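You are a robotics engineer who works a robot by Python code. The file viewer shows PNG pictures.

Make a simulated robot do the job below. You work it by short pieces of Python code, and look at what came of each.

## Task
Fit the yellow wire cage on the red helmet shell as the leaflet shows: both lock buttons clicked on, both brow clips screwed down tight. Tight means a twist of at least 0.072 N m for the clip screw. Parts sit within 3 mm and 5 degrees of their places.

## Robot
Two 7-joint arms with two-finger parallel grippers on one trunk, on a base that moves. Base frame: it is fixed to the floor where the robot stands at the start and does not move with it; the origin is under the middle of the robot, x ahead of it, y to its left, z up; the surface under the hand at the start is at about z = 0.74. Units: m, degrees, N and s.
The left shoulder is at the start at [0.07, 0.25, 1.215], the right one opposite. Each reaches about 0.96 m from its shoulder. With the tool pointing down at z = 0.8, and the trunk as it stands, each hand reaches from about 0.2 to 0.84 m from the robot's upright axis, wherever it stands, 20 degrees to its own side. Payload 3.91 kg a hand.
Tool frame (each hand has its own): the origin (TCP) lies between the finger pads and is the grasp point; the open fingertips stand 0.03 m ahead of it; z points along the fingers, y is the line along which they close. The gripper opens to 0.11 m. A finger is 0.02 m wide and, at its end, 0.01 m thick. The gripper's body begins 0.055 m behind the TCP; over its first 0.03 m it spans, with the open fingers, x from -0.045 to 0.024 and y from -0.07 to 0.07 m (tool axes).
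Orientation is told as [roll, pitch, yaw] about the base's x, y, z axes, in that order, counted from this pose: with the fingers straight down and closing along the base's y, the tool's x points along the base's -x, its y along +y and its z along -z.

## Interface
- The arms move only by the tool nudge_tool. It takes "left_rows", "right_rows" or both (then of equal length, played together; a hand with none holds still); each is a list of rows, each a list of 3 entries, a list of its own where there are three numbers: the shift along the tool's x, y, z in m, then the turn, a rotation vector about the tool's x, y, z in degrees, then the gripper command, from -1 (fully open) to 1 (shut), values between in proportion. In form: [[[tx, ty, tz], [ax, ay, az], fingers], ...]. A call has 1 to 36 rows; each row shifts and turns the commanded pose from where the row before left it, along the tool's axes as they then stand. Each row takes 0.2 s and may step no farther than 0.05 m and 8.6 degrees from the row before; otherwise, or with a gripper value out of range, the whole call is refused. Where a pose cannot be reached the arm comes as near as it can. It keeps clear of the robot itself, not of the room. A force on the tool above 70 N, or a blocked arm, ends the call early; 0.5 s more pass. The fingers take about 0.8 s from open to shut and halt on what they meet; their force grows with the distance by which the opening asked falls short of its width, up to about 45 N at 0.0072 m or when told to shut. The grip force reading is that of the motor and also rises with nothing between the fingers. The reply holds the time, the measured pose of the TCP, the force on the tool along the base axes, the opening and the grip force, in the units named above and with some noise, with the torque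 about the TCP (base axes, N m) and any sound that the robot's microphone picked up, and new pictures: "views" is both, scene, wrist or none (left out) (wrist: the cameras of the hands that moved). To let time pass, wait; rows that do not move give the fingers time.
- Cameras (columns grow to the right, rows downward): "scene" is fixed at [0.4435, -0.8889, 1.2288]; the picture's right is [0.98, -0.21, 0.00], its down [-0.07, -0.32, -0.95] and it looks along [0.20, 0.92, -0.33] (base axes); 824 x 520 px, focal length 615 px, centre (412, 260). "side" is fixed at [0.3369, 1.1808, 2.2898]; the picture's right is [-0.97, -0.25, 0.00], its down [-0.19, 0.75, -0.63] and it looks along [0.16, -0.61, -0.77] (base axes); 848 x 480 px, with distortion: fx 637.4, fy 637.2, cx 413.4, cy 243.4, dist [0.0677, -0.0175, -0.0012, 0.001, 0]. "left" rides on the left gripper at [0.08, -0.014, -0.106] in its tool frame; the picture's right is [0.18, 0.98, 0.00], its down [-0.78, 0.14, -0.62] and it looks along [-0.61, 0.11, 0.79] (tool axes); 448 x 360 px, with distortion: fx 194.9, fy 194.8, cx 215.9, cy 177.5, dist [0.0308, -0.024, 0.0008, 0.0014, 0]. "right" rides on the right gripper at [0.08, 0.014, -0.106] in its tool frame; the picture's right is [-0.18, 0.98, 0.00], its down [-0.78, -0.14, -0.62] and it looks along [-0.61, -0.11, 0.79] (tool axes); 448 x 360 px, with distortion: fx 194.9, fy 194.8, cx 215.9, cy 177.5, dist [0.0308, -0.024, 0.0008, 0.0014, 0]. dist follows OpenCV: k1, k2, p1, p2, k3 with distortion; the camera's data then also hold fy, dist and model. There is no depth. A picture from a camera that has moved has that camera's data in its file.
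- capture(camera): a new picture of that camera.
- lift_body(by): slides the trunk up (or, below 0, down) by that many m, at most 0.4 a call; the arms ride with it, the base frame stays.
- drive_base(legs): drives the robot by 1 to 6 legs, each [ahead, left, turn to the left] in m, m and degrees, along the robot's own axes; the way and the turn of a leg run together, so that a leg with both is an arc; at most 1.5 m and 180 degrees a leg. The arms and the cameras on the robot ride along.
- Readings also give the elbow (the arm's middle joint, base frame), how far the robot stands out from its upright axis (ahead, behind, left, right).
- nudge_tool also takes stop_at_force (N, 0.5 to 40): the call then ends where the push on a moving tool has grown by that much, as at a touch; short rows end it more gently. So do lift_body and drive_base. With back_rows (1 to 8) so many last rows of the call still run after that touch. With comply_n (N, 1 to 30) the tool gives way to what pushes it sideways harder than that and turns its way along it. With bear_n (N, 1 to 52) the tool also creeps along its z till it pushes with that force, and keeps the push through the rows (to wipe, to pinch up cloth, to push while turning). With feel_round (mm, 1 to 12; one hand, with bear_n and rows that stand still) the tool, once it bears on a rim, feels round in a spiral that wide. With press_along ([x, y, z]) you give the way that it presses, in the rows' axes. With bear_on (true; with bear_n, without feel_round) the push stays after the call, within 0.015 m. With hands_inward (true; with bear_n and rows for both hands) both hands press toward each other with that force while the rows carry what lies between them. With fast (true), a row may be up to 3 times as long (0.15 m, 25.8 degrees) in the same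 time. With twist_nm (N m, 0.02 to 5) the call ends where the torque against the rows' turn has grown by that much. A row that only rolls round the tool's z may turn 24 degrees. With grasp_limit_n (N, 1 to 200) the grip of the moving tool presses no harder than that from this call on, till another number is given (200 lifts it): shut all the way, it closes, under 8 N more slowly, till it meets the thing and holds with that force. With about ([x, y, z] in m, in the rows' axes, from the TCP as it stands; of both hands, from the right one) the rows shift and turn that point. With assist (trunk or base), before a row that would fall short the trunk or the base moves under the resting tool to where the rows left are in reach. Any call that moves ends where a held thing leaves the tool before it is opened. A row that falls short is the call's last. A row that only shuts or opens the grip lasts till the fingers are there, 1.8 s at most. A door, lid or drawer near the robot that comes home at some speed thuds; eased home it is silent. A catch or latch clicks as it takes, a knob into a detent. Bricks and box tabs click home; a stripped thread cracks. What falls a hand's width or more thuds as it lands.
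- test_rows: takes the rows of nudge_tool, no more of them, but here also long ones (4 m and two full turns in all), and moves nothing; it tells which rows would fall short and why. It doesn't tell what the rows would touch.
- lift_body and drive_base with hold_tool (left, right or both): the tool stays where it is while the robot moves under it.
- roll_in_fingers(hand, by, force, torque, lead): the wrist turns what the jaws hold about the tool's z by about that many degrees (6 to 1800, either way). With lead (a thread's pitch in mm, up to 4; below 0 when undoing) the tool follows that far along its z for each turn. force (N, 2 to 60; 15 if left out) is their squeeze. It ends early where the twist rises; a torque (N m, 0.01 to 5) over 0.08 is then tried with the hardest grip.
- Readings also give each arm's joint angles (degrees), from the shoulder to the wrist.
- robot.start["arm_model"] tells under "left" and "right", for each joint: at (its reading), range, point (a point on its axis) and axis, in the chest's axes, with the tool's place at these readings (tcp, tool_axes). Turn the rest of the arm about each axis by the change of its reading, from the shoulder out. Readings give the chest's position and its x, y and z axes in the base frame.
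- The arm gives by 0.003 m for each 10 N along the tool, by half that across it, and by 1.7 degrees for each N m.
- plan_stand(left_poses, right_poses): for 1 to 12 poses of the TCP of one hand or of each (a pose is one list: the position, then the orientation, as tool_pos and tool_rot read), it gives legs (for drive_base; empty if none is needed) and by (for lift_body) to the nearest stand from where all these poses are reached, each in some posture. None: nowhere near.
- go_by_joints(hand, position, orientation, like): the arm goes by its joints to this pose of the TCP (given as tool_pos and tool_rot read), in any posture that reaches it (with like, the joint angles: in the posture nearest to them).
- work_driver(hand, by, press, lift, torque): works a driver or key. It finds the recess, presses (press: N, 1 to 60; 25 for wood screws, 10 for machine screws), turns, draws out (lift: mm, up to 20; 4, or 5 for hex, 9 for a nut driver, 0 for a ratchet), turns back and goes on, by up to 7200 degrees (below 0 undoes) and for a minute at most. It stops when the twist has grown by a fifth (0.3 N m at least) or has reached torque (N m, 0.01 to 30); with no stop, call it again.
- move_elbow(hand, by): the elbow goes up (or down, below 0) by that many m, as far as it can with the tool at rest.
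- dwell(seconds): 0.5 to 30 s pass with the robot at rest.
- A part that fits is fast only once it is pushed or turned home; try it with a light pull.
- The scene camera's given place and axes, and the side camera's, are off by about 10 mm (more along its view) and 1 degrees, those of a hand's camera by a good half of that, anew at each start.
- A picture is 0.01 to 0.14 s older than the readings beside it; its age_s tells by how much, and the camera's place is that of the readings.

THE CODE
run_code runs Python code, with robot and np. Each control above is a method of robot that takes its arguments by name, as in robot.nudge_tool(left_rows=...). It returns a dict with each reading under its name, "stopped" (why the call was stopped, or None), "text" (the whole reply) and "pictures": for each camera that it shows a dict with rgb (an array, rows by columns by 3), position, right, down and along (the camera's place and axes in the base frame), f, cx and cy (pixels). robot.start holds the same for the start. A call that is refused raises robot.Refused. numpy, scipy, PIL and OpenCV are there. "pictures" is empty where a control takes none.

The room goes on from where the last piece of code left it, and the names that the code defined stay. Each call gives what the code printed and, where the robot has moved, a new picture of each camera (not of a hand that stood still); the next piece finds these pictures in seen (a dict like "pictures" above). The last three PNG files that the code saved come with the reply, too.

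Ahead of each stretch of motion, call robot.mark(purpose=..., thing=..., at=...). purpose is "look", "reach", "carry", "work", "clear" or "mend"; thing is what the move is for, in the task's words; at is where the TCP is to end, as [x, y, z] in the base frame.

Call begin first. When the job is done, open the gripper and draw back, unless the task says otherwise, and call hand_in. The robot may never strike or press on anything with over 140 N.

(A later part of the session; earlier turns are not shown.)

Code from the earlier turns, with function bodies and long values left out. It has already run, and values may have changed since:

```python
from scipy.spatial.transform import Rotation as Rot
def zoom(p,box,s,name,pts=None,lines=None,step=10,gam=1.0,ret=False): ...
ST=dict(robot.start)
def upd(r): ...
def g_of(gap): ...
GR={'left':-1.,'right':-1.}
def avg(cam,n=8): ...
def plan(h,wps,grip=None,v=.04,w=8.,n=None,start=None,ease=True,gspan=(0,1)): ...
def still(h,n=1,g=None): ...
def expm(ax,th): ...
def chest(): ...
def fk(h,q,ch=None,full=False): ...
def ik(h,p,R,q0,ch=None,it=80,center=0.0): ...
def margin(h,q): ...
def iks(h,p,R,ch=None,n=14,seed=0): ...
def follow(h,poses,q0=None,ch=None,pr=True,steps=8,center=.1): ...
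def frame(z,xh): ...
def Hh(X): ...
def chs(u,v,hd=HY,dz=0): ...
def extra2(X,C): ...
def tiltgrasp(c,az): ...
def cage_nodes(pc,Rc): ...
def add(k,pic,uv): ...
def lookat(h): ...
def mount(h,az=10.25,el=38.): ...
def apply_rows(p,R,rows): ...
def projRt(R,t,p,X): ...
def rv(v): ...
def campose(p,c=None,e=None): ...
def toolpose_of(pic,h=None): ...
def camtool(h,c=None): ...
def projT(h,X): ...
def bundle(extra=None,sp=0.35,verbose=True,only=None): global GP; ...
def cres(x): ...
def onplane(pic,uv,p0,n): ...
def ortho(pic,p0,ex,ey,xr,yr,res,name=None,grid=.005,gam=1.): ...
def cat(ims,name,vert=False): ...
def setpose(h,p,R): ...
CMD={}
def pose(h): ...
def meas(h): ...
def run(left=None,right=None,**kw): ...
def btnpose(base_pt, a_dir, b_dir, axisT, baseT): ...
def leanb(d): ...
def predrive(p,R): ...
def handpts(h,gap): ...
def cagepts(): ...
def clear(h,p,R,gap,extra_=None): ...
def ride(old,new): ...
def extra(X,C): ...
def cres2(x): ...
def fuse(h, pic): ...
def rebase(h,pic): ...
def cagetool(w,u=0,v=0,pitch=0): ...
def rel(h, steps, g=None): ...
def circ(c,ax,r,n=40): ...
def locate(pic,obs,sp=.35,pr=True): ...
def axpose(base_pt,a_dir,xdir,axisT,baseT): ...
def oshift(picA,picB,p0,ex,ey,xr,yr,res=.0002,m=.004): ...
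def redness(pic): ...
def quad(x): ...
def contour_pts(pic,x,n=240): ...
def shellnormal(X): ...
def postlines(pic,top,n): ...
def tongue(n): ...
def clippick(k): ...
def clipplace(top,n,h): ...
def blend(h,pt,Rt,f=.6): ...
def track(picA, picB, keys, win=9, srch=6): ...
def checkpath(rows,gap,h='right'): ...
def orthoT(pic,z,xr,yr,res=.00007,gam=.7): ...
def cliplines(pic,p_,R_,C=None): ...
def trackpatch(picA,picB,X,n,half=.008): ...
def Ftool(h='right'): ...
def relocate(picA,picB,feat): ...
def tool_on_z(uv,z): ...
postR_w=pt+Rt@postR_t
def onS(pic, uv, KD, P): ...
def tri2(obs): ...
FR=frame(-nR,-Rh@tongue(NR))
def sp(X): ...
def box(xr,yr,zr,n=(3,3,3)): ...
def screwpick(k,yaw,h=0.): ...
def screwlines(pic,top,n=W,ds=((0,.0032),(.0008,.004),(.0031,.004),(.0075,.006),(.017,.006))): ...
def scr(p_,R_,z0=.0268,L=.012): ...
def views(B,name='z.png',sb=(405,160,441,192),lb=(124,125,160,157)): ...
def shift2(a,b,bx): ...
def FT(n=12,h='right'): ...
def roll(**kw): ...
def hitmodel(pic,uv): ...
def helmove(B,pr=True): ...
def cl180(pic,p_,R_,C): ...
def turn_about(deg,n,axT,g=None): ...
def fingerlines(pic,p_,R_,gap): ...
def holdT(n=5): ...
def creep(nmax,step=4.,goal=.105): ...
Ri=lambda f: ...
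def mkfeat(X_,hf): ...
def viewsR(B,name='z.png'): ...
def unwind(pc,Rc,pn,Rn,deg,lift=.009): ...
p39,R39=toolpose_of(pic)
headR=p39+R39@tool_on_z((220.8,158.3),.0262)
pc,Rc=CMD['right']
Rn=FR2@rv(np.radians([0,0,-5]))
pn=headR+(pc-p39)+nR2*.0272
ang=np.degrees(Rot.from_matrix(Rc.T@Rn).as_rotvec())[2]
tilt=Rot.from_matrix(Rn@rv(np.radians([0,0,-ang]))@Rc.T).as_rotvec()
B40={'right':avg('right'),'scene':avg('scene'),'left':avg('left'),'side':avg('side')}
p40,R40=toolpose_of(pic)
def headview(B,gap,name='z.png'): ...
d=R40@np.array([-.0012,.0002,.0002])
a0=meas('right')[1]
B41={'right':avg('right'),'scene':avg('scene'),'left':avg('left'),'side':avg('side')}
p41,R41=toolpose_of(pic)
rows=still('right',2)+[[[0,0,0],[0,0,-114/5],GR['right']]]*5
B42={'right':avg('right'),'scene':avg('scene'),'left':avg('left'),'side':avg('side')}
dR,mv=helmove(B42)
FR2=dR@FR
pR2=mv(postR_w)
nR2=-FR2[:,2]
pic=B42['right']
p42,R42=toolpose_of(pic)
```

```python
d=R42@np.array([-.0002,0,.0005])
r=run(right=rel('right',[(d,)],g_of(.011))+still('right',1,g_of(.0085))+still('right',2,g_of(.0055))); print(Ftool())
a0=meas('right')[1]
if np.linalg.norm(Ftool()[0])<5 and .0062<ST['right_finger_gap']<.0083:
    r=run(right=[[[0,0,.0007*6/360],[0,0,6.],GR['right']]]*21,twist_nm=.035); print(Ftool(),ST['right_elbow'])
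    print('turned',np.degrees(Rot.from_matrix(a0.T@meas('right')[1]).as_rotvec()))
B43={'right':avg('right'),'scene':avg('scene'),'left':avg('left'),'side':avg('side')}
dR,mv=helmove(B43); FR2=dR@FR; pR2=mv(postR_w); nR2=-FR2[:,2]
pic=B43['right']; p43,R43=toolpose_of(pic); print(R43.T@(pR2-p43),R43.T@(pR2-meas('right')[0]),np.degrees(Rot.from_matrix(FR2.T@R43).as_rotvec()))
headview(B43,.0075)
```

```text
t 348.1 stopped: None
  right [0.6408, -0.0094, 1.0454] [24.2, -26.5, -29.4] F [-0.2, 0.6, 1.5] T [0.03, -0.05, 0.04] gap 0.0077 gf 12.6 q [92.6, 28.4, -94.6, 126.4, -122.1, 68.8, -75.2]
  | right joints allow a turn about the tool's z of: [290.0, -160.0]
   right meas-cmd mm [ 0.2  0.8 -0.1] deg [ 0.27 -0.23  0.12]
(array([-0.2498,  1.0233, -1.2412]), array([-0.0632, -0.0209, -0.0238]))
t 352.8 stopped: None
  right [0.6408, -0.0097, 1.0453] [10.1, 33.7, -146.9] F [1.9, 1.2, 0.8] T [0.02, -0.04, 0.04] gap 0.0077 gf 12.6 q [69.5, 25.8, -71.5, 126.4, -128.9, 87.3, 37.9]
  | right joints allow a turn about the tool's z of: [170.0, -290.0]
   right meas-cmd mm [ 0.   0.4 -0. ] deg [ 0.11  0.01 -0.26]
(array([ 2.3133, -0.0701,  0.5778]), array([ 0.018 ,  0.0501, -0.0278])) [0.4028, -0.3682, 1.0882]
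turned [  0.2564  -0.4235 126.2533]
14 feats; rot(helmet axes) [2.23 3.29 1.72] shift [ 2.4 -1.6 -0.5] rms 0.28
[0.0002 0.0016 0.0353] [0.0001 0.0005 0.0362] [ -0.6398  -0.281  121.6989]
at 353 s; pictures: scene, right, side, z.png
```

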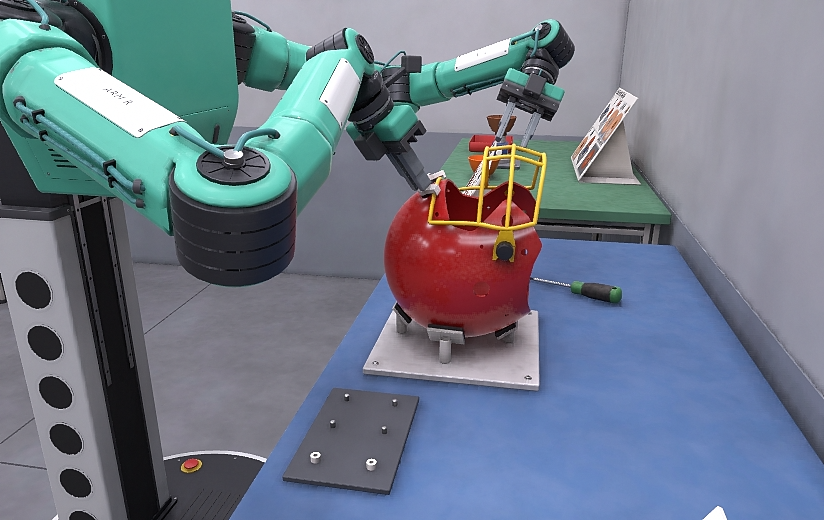

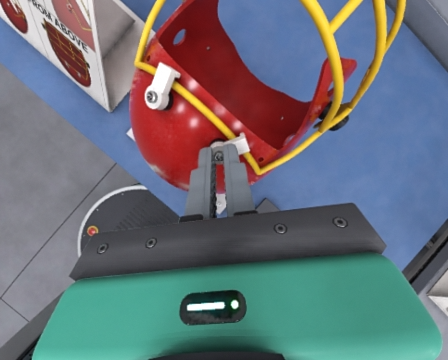

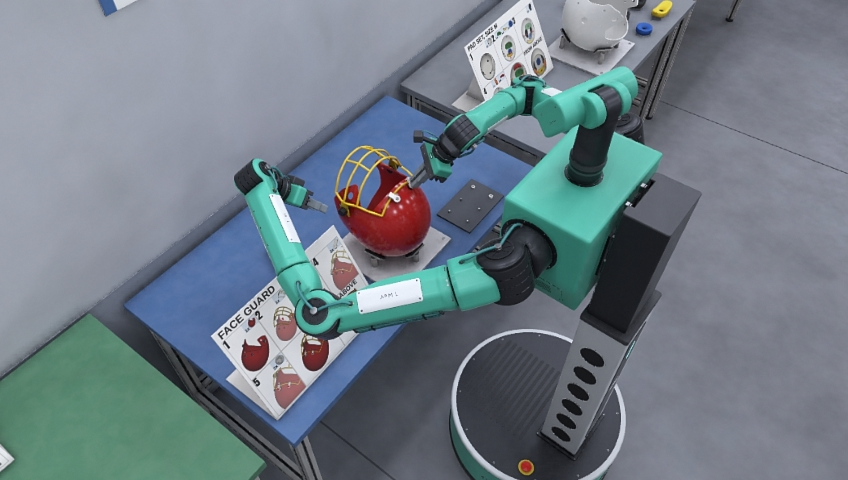

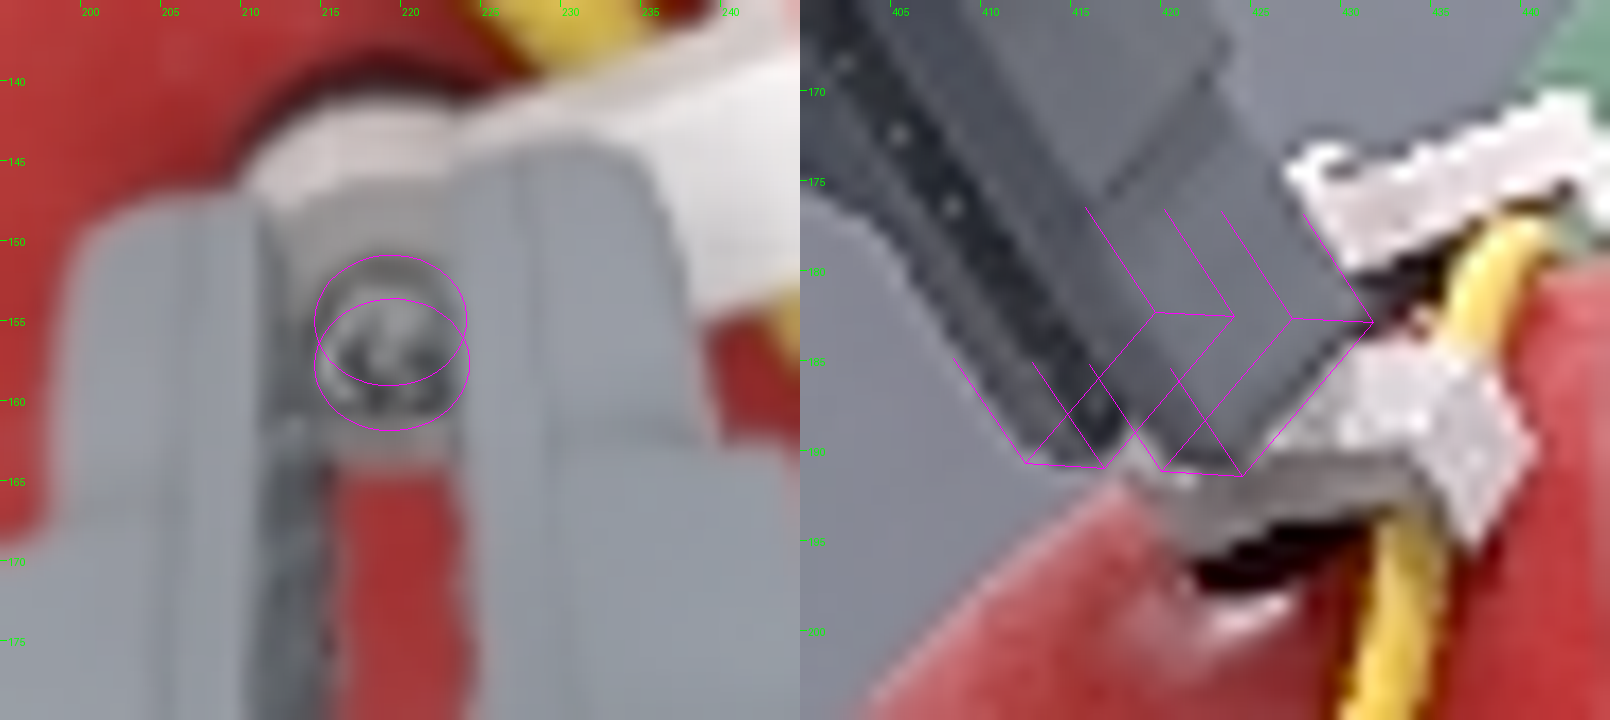

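```python
r=run(right=still('right',3,1.)); print(Ftool())
a0=meas('right')[1]
r=run(right=[[[0,0,.0007*4/360],[0,0,4.],1.]]*16,twist_nm=.04); print(Ftool(),ST['right_elbow'])
print('turned',np.degrees(Rot.from_matrix(a0.T@meas('right')[1]).as_rotvec()))
B44={'right':avg('right'),'scene':avg('scene'),'left':avg('left'),'side':avg('side')}
dR,mv=helmove(B44); FR2=dR@FR; pR2=mv(postR_w); nR2=-FR2[:,2]
pic=B44['right']; p44,R44=toolpose_of(pic); print(R44.T@(pR2-p44),R44.T@(pR2-meas('right')[0]),np.degrees(Rot.from_matrix(FR2.T@R44).as_rotvec()))
headview(B44,.0075)
im=orthoT(pic,.032,(-.02,.04),(-.035,.035),res=.00007); im.save('z2.png')
```

```text
t 358.3 stopped: None
  right [0.6406, -0.0099, 1.0452] [10.3, 33.7, -146.8] F [2.2, 0.1, -0.4] T [0.01, -0.06, -0.04] gap 0.0077 gf 11.9 q [69.5, 25.8, -71.6, 126.4, -128.9, 87.3, 37.8]
  | right joints allow a turn about the tool's z of: [170.0, -290.0]
   right meas-cmd mm [-0.2  0.2 -0.1] deg [-0.03 -0.08 -0.27]
(array([1.3551, 0.8553, 1.5627]), array([-0.0426,  0.0513,  0.0293]))
t 360.8 stopped: stopped in row 5 (right hand): the torque grew by the amount asked; the commanded pose is now the measured one
  right [0.6409, -0.0095, 1.0452] [-1.9, 34.8, -167.6] F [-1.0, 0.5, 0.1] T [0.0, 0.03, 0.04] gap 0.0078 gf 12.7 q [65.9, 24.6, -67.9, 126.2, -130.0, 89.8, 52.5]
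  | right joints allow a turn about the tool's z of: [150.0, -310.0]
  | stopped in row 5 (right hand): the torque grew by the amount asked; the commanded pose is now the measured one
   right meas-cmd mm [0.1 0.6 0. ] deg [-25.6   -6.99  38.32]
   (cmd reset)
(array([-0.6568, -0.7219, -0.5546]), array([ 0.0281, -0.0303, -0.0282])) [0.4008, -0.3591, 1.0676]
turned [ 0.4016 -0.1739 17.1966]
14 feats; rot(helmet axes) [1.96 3.24 1.69] shift [ 2.4 -1.5 -0.8] rms 0.29
[0.0005 0.0007 0.0356] [0.0003 0.0004 0.0364] [ -0.567    0.6066 138.8016]
at 361 s; pictures: scene, right, side, z.png, z2.png
```

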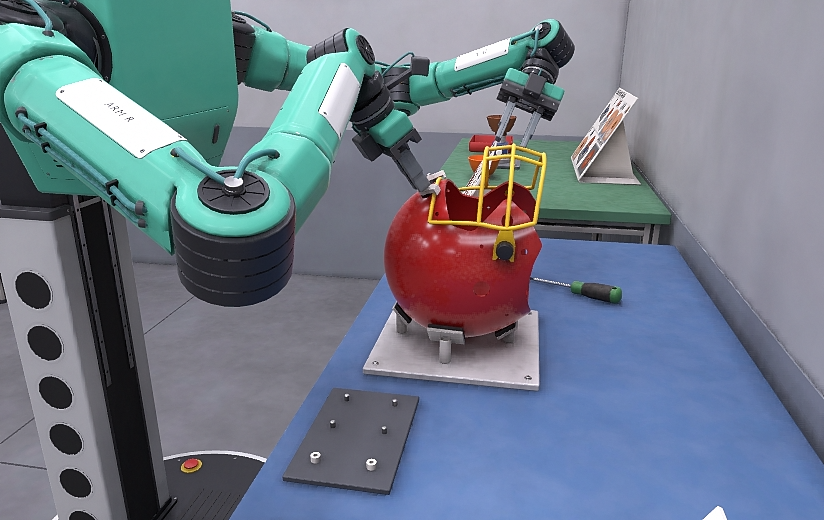

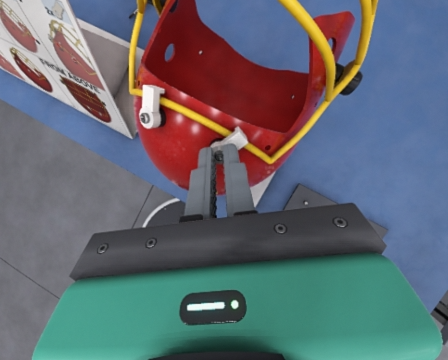

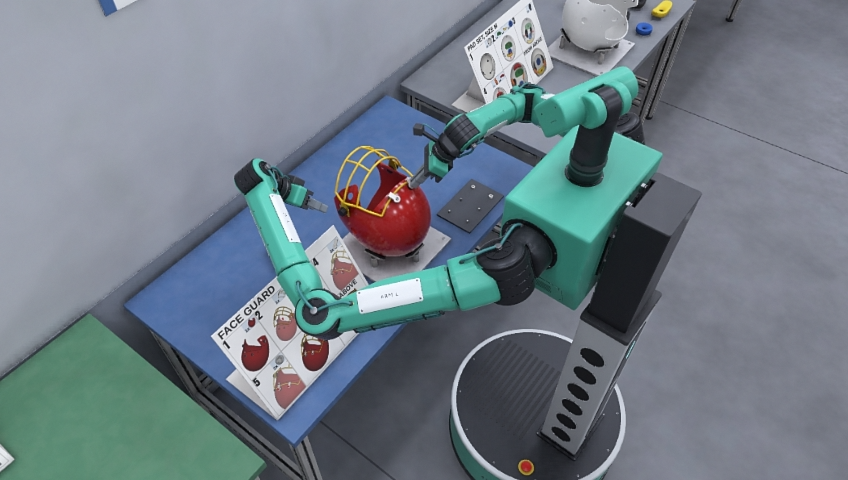

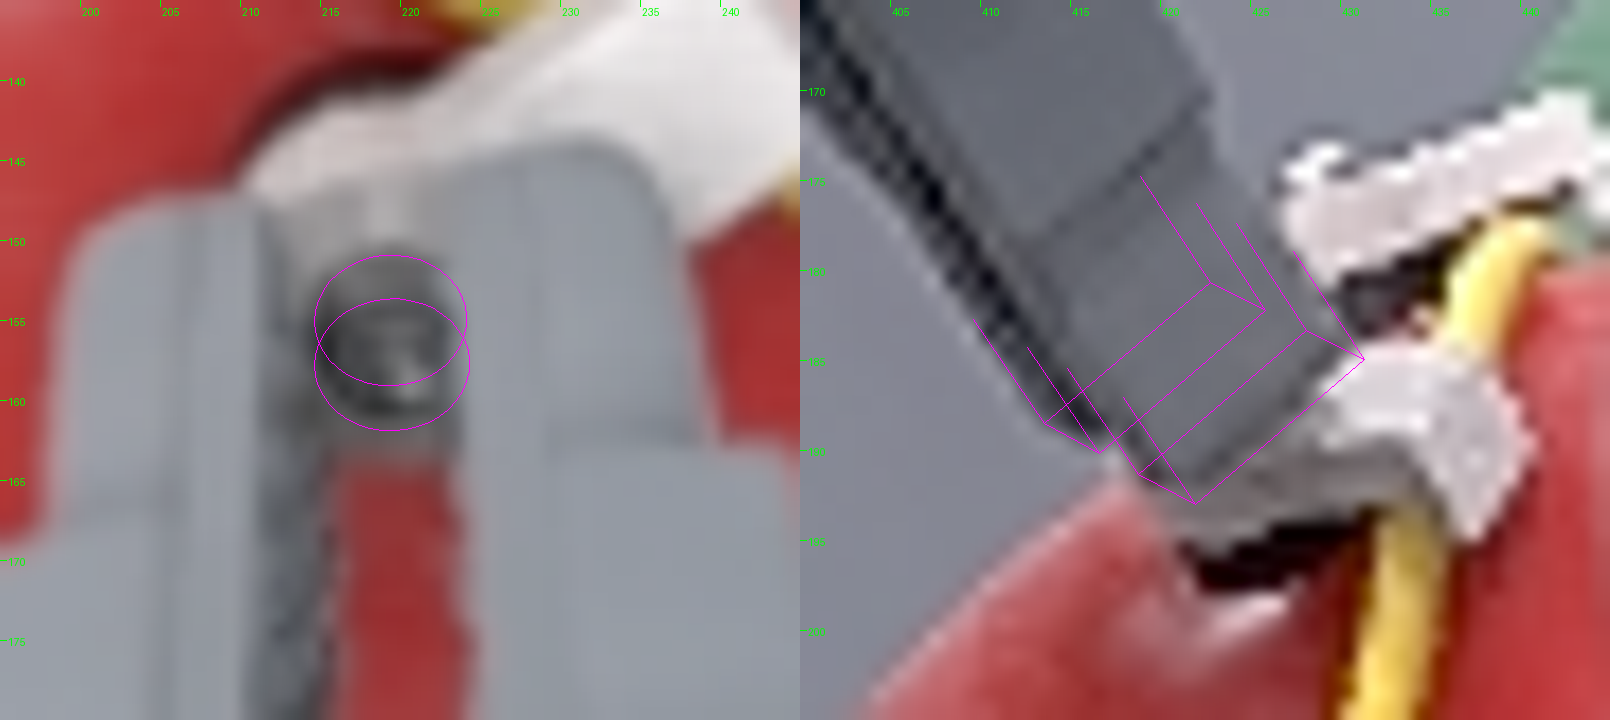

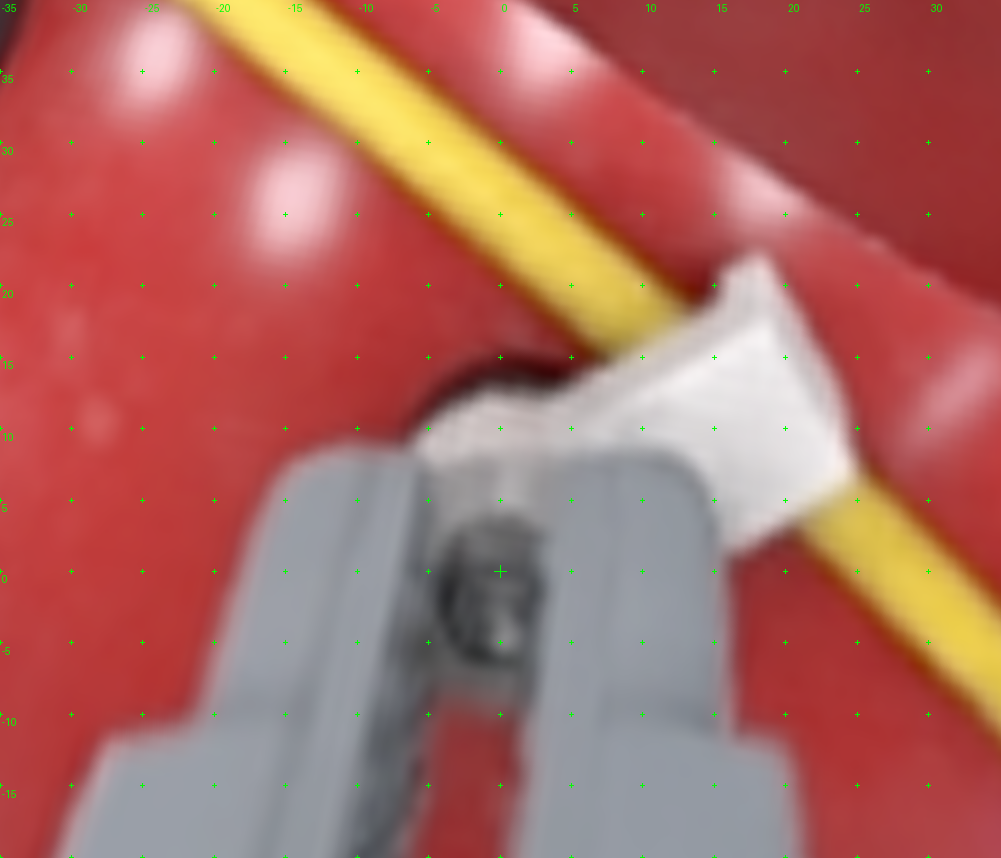

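```python
CMD['right']=((p44+meas('right')[0])/2,meas('right')[1]); pc,Rc=CMD['right']
ctopR=pc+Rc@np.array([0,0,.0319])
Rg_=FR2@rv(np.radians([0,0,20]))
pg_=ctopR-Rg_@np.array([.0195,0,.0257])
ang=np.degrees(Rot.from_matrix(Rc.T@Rg_).as_rotvec())[2]; print(ang)
rows=still('right',2,g_of(.018)); GR['right']=g_of(.018)
rows+=rel('right',[(nR2*.002,)],g_of(.022))+[[[0,0,0],[0,0,ang/5],g_of(.024)]]*5
GR['right']=g_of(.024)
st_=apply_rows(pc,Rc,rows)
rows2=plan('right',[(pg_+nR2*.0065+Rg_[:,0]*.003,Rg_),(pg_,Rg_)],v=.008,start=st_)
P=np.array([apply_rows(*st_,rows2[:i+1])[0] for i in range(len(rows2))]); print(((P-ctopR)@Rg_*1e3).round(1).T)
robot.mark(purpose='reach',thing='right brow clip',at=pg_.tolist())
r=run(right=rows,grasp_limit_n=200)
r=run(right=rows2,stop_at_force=5)
B45={'right':avg('right'),'scene':avg('scene'),'left':avg('left'),'side':avg('side')}
dR,mv=helmove(B45); FR2=dR@FR; pR2=mv(postR_w); nR2=-FR2[:,2]
pic=B45['right']; p45,R45=toolpose_of(pic); print(R45.T@(pR2-p45),R45.T@(pR2-meas('right')[0]),np.degrees(Rot.from_matrix(FR2.T@R45).as_rotvec()))
cat([zoom(pic,(185,115,250,178),13,None,ret=True,step=5,gam=.7,lines=cliplines(pic,p45,R45,np.array([.0195,0,.0257]))),zoom(B45['scene'],(405,165,450,205),18,None,ret=True,gam=.8,step=5,lines=fingerlines(B45['scene'],p45,R45,.024))],'z.png')
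```

```text
-118.87621220906487
[[ -3.1  -8.6 -15.3 -18.7 -19.5]
 [ -0.5  -0.8  -0.4   0.2  -0. ]
 [-34.4 -34.5 -32.8 -28.7 -25.7]]
t 363.1 stopped: None
  right [0.6402, -0.0088, 1.0464] [32.3, -14.8, -52.3] F [-0.2, 0.4, -0.7] T [-0.02, 0.01, -0.02] gap 0.0242 gf 0.1 q [88.1, 28.6, -90.3, 126.5, -123.3, 72.4, -53.2]
  | right joints allow a turn about the tool's z of: [270.0, -190.0]
   right meas-cmd mm [ 0.3  0.8 -0.1] deg [ 0.   -0.36  0.11]
t 364.7 stopped: None
  right [0.6565, -0.0243, 1.0456] [31.9, -14.6, -52.4] F [-1.3, -0.6, 0.6] T [0.01, -0.03, 0.02] gap 0.0242 gf 0.1 q [88.0, 29.5, -90.1, 123.8, -121.9, 70.8, -56.6]
  | right joints allow a turn about the tool's z of: [270.0, -170.0]
   right meas-cmd mm [ 0.4 -1.1  0.9] deg [ 0.14 -0.29 -0.02]
14 feats; rot(helmet axes) [2.16 3.27 1.65] shift [ 2.3 -1.7 -0.7] rms 0.31
[ 0.0187 -0.0015  0.0301] [ 0.0201 -0.0003  0.0302] [-0.1618 -0.2494 19.7892]
at 365 s; pictures: scene, right, side, z.png
```

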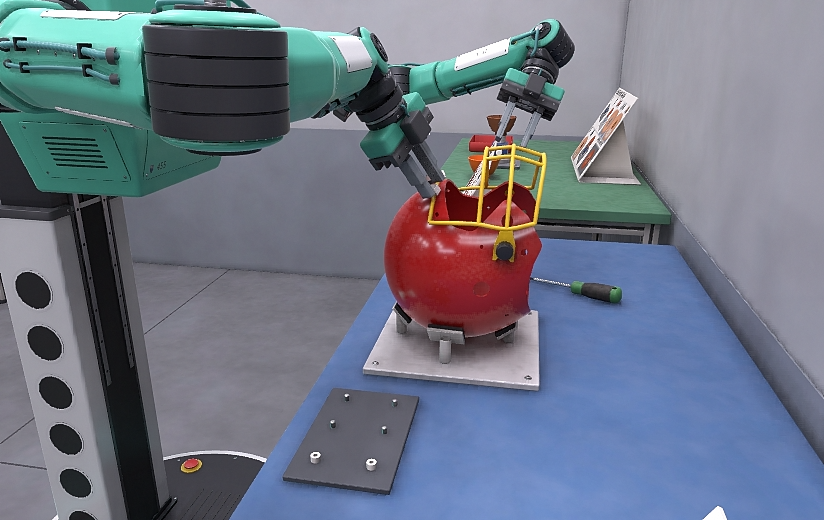

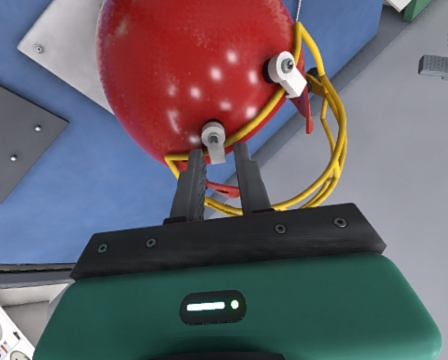

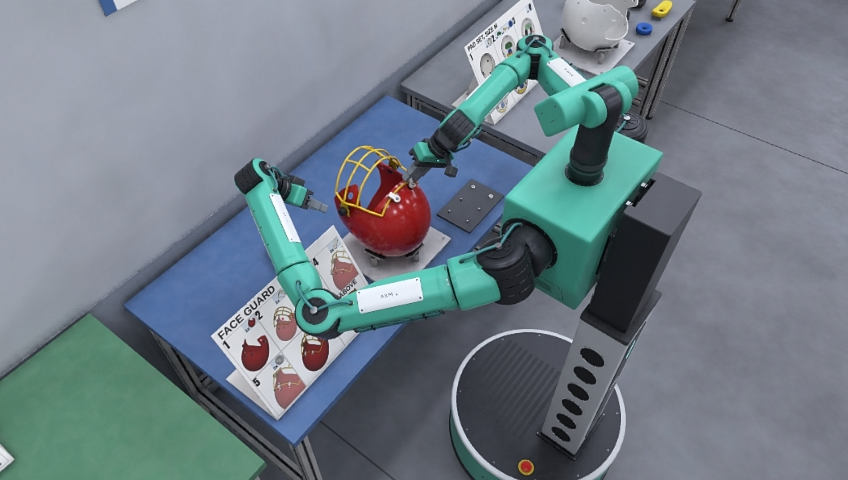

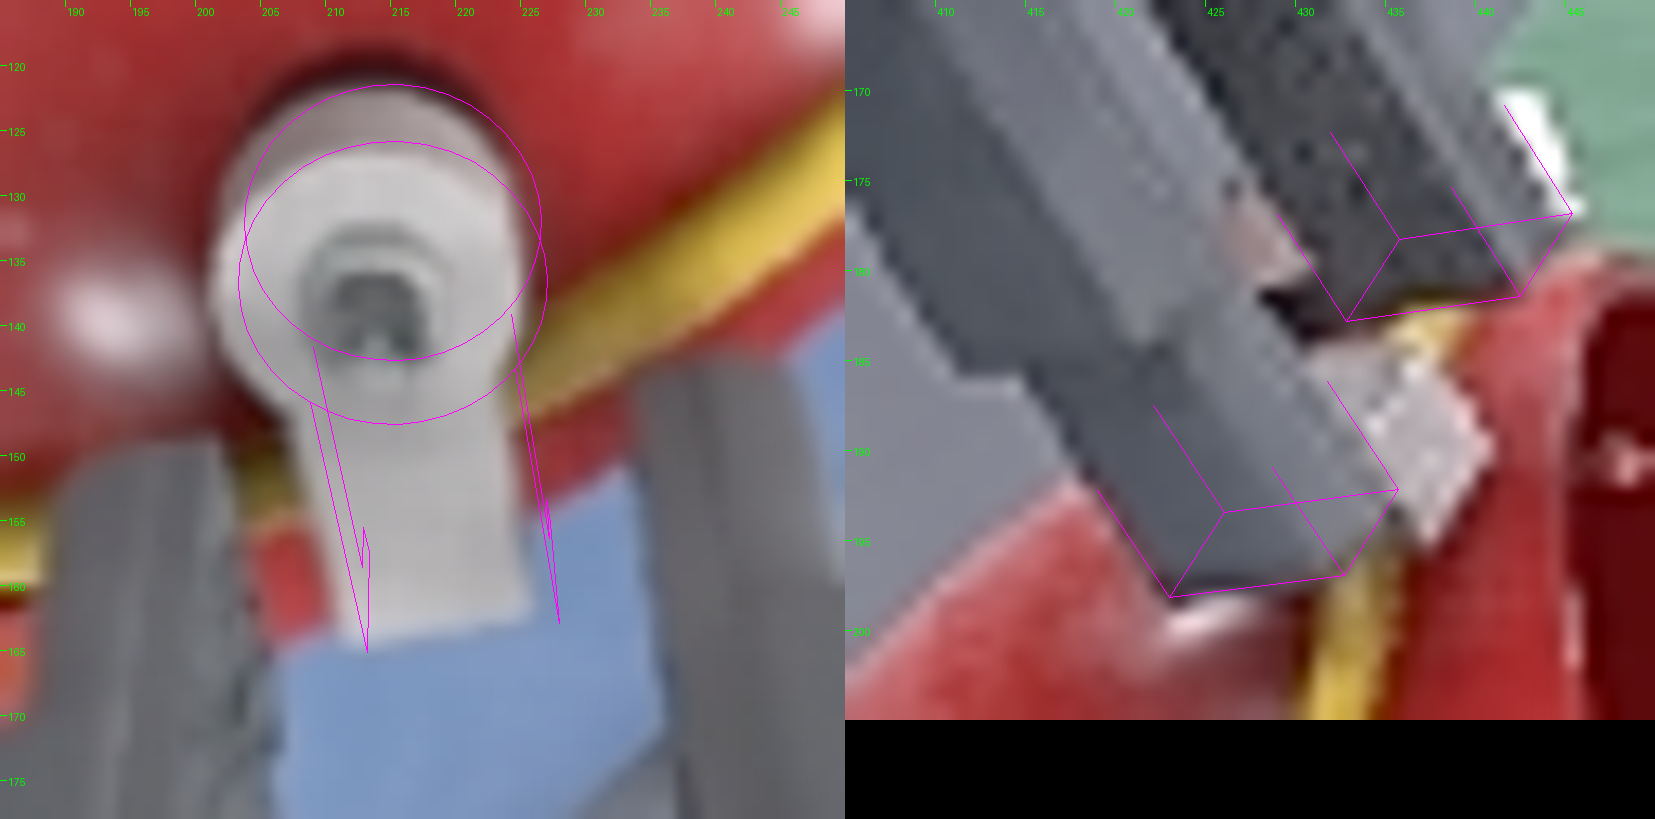

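```python
print(tool_on_z((213.7,139.3),.0217))
d=R45@np.array([0,-.0016,.0004])
r=run(right=rel('right',[(d,)],g_of(.019))+still('right',1,g_of(.0165)))
B46={'right':avg('right')}
pic=B46['right']; p46,R46=toolpose_of(pic)
zoom(pic,(185,115,250,178),14,'z.png',step=5,gam=.7,lines=cliplines(pic,p46,R46,np.array([.0195,0,.0257])))
```

```text
[ 0.02   -0.0011  0.0217]
t 365.4 stopped: None
  right [0.6566, -0.0251, 1.0438] [31.8, -14.7, -52.3] F [0.1, -0.6, 1.5] T [0.0, -0.01, -0.02] gap 0.0166 gf 0.0 q [88.0, 29.7, -90.1, 123.8, -121.8, 70.8, -56.7]
  | right joints allow a turn about the tool's z of: [270.0, -170.0]
   right meas-cmd mm [ 1.2 -1.   0.2] deg [-0.   -0.28  0.05]
at 365 s; pictures: scene, right, side, z.png
```

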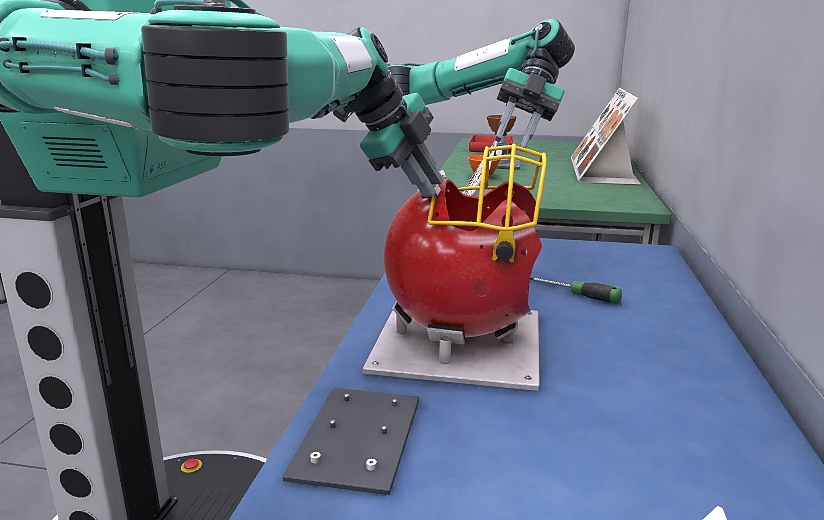

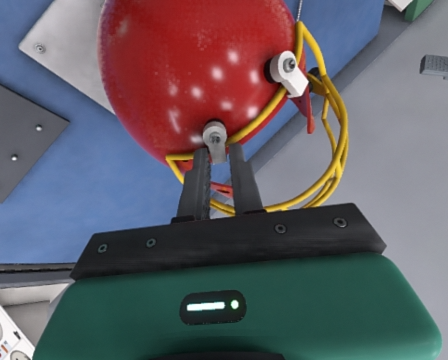

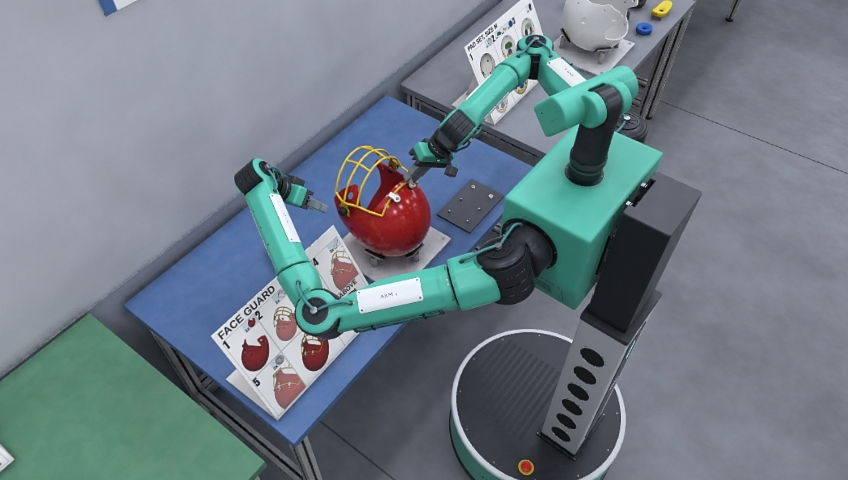

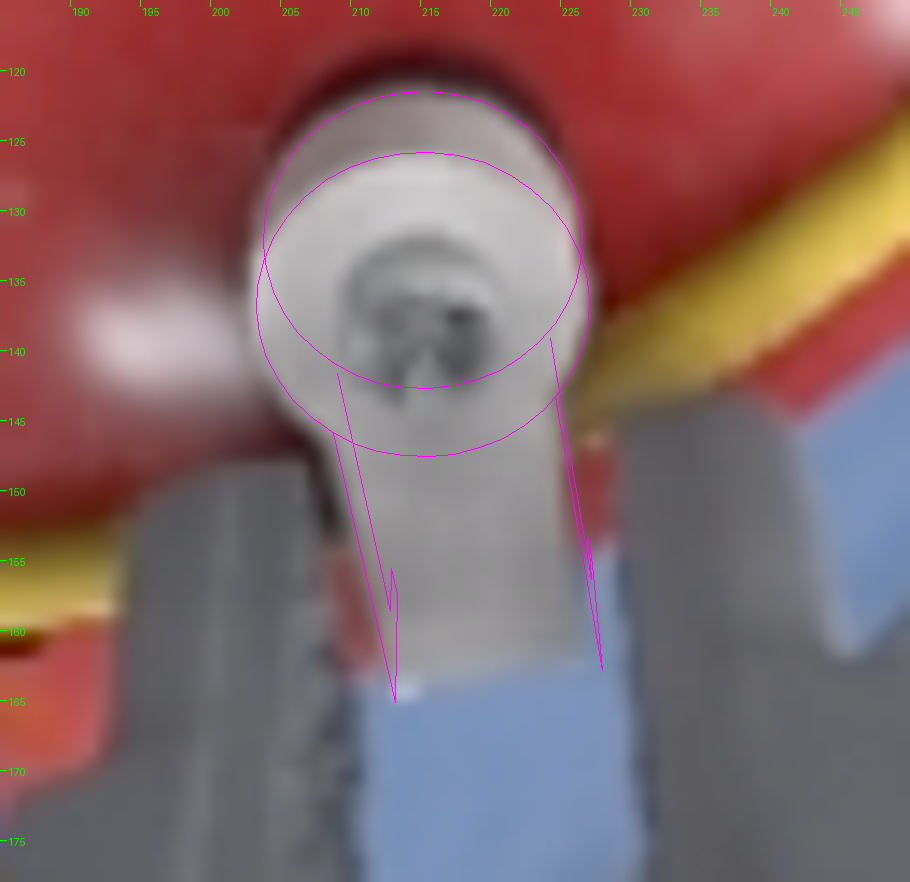

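```python
ax=tool_on_z((215.1,138.9),.0213); print(ax)
r=run(right=rel('right',[(R46[:,1]*-.0003,)],g_of(.0135))+still('right',3,g_of(.0088))); print(Ftool())
ax=ax+[0,.0002,0]
robot.mark(purpose='work',thing='right brow clip',at=apply_rows(*CMD['right'],turn_about(-20,1,ax))[0].tolist())
r=run(right=turn_about(-20.3,9,ax),twist_nm=.4); print(Ftool())
B47={'right':avg('right'),'scene':avg('scene'),'left':avg('left'),'side':avg('side')}
dR,mv=helmove(B47); FR2=dR@FR; pR2=mv(postR_w); nR2=-FR2[:,2]
pic=B47['right']; p47,R47=toolpose_of(pic); print(R47.T@(pR2-p47),np.degrees(Rot.from_matrix(FR2.T@R47).as_rotvec()))
zoom(pic,(150,100,310,190),7,'z.png',gam=.7,step=10,lines=cliplines(pic,p47,R47,np.array([.0198,0,.0257])))
```

```text
[0.0203 0.0001 0.0213]
t 366.7 stopped: None
  right [0.6565, -0.0247, 1.0448] [31.7, -14.7, -52.4] F [1.8, -0.1, -0.1] T [0.03, -0.09, 0.0] gap 0.0119 gf 17.8 q [87.9, 29.7, -90.1, 123.8, -121.9, 70.8, -56.6]
  | right joints allow a turn about the tool's z of: [270.0, -170.0]
   right meas-cmd mm [ 1.3 -0.4  1.4] deg [-0.06 -0.2  -0.07]
(array([-1.1136,  0.9536,  1.0538]), array([-0.0867, -0.0384,  0.003 ]))
t 369.4 stopped: None
  right [0.6601, -0.0188, 1.0475] [25.4, -24.2, -33.6] F [3.4, -1.0, 1.4] T [0.22, 0.02, -0.03] gap 0.012 gf 17.7 q [91.4, 28.6, -93.2, 123.2, -120.7, 68.6, -74.9]
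  | right joints allow a turn about the tool's z of: [290.0, -160.0]
   right meas-cmd mm [1.4 0.2 0.8] deg [ 0.18 -0.03 -0.15]
(array([-3.6617,  0.8997,  0.5498]), array([-0.1447,  0.083 ,  0.1478]))
14 feats; rot(helmet axes) [2.29 3.2  1.75] shift [ 2.2 -1.2 -0.6] rms 0.31
[ 0.0201 -0.0002  0.0286] [ 0.2852 -0.2007 -0.1003]
at 369 s; pictures: scene, right, side, z.png
```

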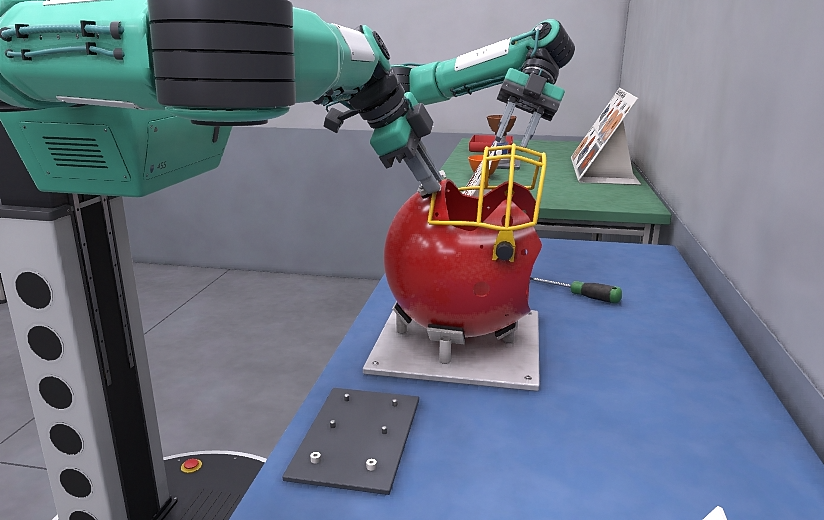

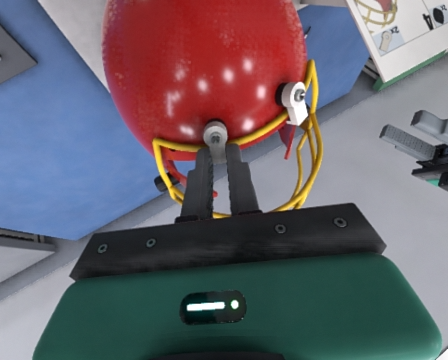

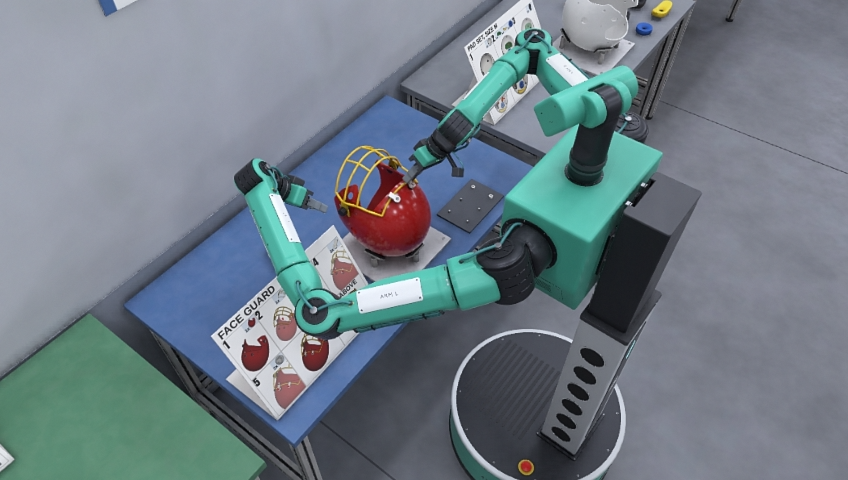

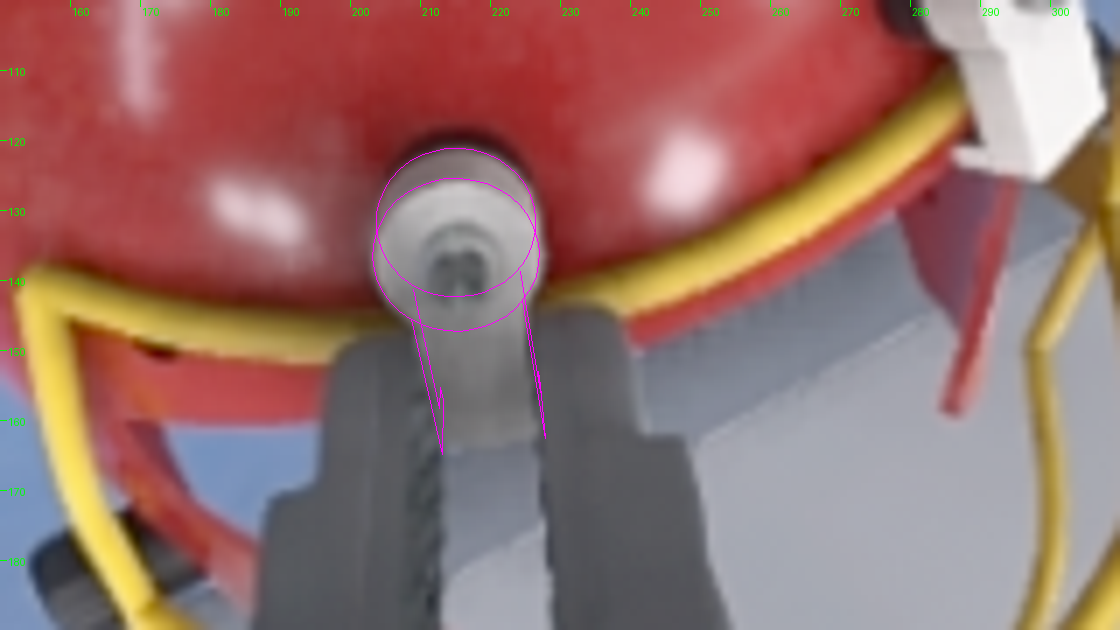

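```python
pc,Rc=CMD['right']
ps_=pc+Rc@np.array([.0203,.0002,.0213-.0273])
rows=still('right',2,g_of(.017)); GR['right']=g_of(.017)
rows2=plan('right',[(pc+nR2*.008,Rc),(ps_+nR2*.002-Rc[:,0]*.006,Rc),(ps_,Rc)],v=.008)
P=np.array([apply_rows(pc,Rc,rows2[:i+1])[0] for i in range(len(rows2))]); print(((P-pc)@Rc*1e3).round(1).T)
robot.mark(purpose='reach',thing='second clip screw',at=ps_.tolist())
r=run(right=rows+rows2,stop_at_force=8)
B48={'right':avg('right'),'scene':avg('scene'),'left':avg('left'),'side':avg('side')}
dR,mv=helmove(B48); FR2=dR@FR; pR2=mv(postR_w); nR2=-FR2[:,2]
pic=B48['right']; p48,R48=toolpose_of(pic); print(R48.T@(pR2-p48),R48.T@(pR2-meas('right')[0]),np.degrees(Rot.from_matrix(FR2.T@R48).as_rotvec()))
headview(B48,.017)
```

```text
[[-0.6 -0.2  6.1 12.5 17.6 20.3]
 [ 0.1  0.  -0.4  0.1  0.2  0.2]
 [-2.9 -7.9 -8.9 -8.3 -7.1 -6. ]]
t 371.7 stopped: None
  right [0.6408, -0.0107, 1.0445] [25.3, -24.3, -33.6] F [-0.1, 0.5, 0.5] T [0.01, -0.02, 0.02] gap 0.0173 gf 0.0 q [90.9, 28.3, -93.4, 126.2, -122.3, 70.4, -71.7]
  | right joints allow a turn about the tool's z of: [290.0, -170.0]
   right meas-cmd mm [ 0.8 -1.1  1.1] deg [ 0.05 -0.06 -0.19]
15 feats; rot(helmet axes) [2.17 3.28 1.61] shift [ 2.1 -1.7 -0.7] rms 0.3
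[-0.0013 -0.0008  0.0354] [-0.0001  0.001   0.0358] [ 0.0038 -0.2333 -0.3319]
at 372 s; pictures: scene, right, side, z.png
```

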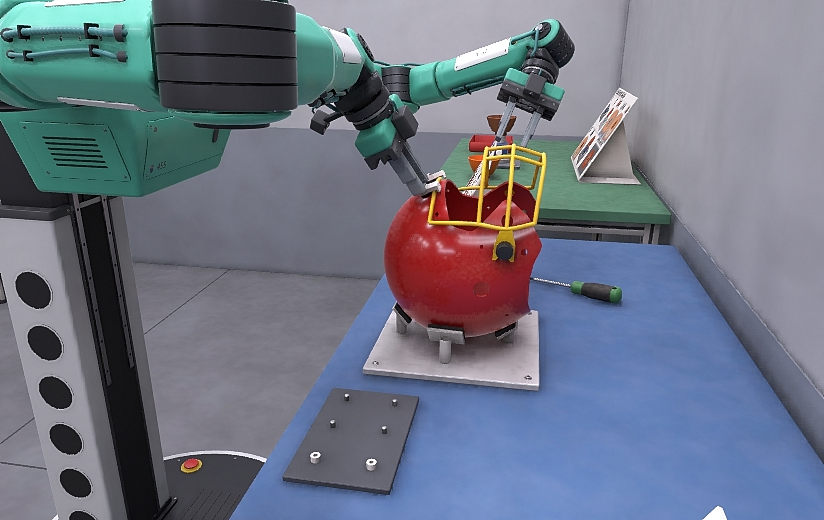

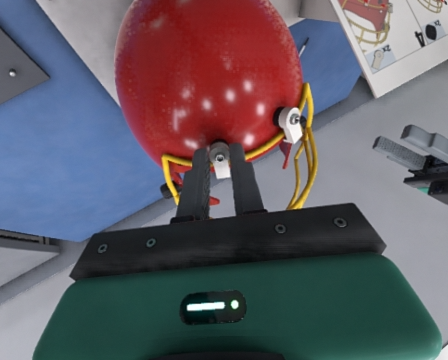

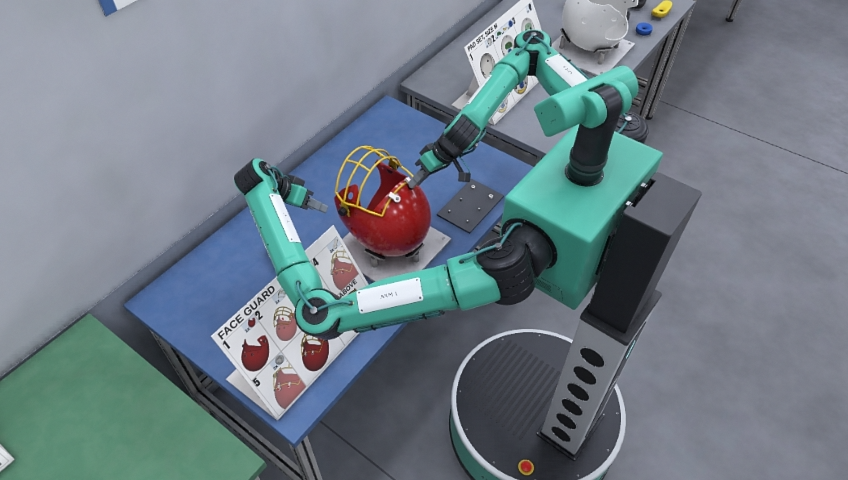

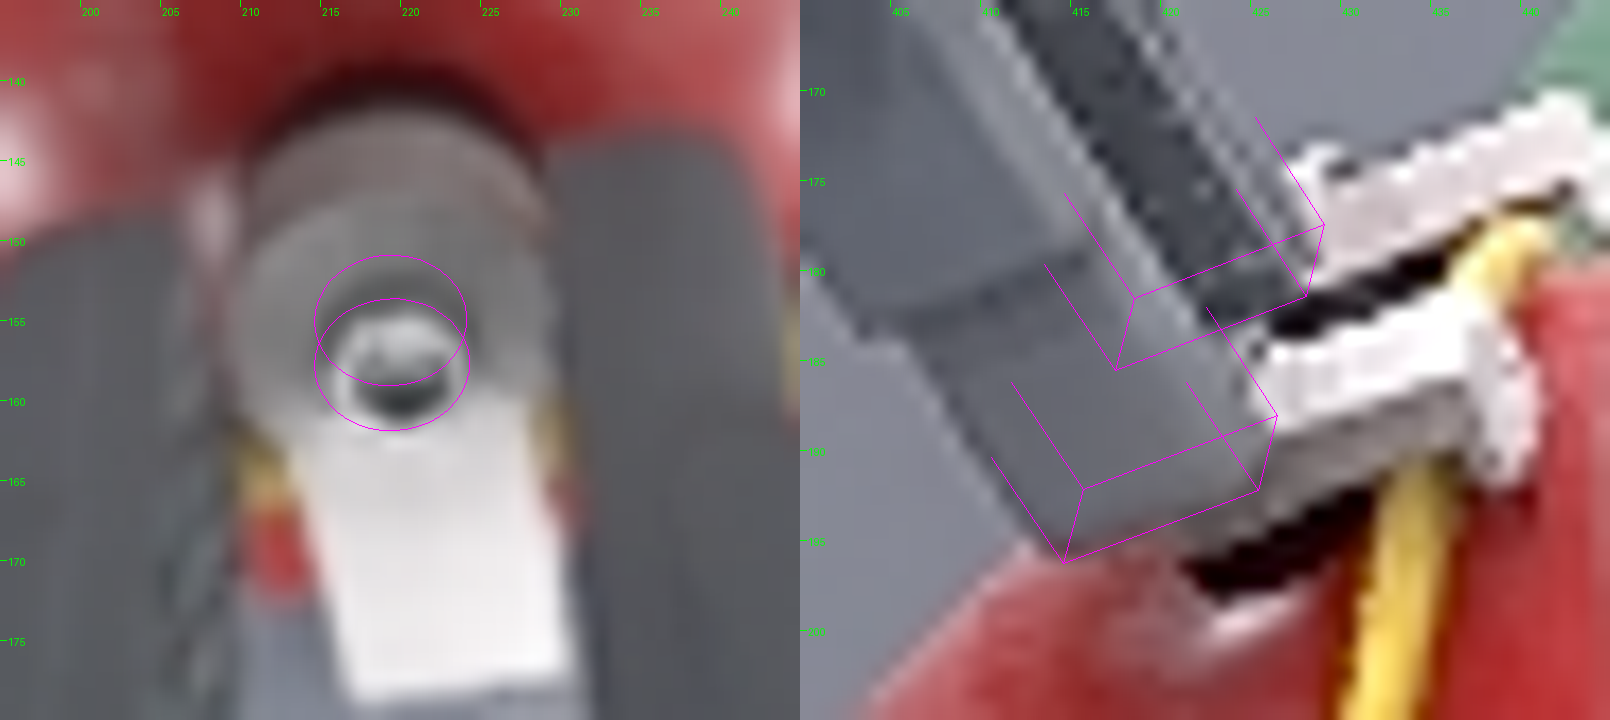

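```python
d=R48@np.array([-.0009,.0002,.0003])
robot.mark(purpose='work',thing='second clip screw',at=(p48+d).tolist())
r=run(right=rel('right',[(d,)],g_of(.012))+still('right',1,g_of(.009))+still('right',2,1.),grasp_limit_n=200); print(Ftool())
a0=meas('right')[1]
if np.linalg.norm(Ftool()[0])<6 and .0062<ST['right_finger_gap']<.008 and ST['right_grip_force']>38:
    r=run(right=[[[0,0,.0007*4/360],[0,0,4.],1.]]*36,twist_nm=.115); print(Ftool(),ST['right_elbow'])
    print('turned',np.degrees(Rot.from_matrix(a0.T@meas('right')[1]).as_rotvec()))
B49={'right':avg('right'),'scene':avg('scene'),'left':avg('left'),'side':avg('side')}
dR,mv=helmove(B49); FR2=dR@FR; pR2=mv(postR_w); nR2=-FR2[:,2]
pic=B49['right']; p49,R49=toolpose_of(pic); print(R49.T@(pR2-p49),R49.T@(pR2-meas('right')[0]),np.degrees(Rot.from_matrix(FR2.T@R49).as_rotvec()))
headview(B49,.0072)
im=orthoT(pic,.0318,(-.025,.035),(-.035,.035),res=.00007); im.save('z2.png')
```

```text
t 372.8 stopped: None
  right [0.6412, -0.0106, 1.045] [25.2, -24.6, -33.6] F [-0.5, 0.6, 0.9] T [-0.01, 0.05, 0.02] gap 0.007 gf 43.9 q [91.0, 28.2, -93.4, 126.2, -122.4, 70.5, -71.7]
  | right joints allow a turn about the tool's z of: [290.0, -170.0]
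   right meas-cmd mm [ 0.2 -0.8  1.4] deg [-0.19 -0.26 -0.23]
(array([ 0.3059,  0.6829, -0.9274]), array([ 0.0244,  0.0468, -0.0146]))
t 380.3 stopped: stopped in row 24 (right hand): the torque grew by the amount asked; the commanded pose is now the measured one
  right [0.6428, -0.0105, 1.0458] [27.3, 22.1, -110.3] F [-3.1, 1.0, 0.3] T [0.02, -0.01, -0.01] gap 0.0073 gf 45.2 q [75.5, 27.2, -77.5, 126.0, -126.0, 82.5, 7.1]
  | right joints allow a turn about the tool's z of: [200.0, -250.0]
  | stopped in row 24 (right hand): the torque grew by the amount asked; the commanded pose is now the measured one
   right meas-cmd mm [ 1.7 -0.7  2.4] deg [-30.44  -8.66  46.3 ]
   (cmd reset)
(array([-0.0146, -2.7407, -1.7856]), array([-0.006 ,  0.0159,  0.0176])) [0.4067, -0.3777, 1.1282]
turned [ 0.0429  0.5592 87.8671]
14 feats; rot(helmet axes) [2.27 3.25 1.7 ] shift [ 2.3 -2.2 -0.8] rms 0.29
[-0.0002  0.0013  0.0352] [-0.001  -0.0015  0.0357] [ 0.1595 -0.0814 87.4559]
at 380 s; pictures: scene, right, side, z.png, z2.png
```

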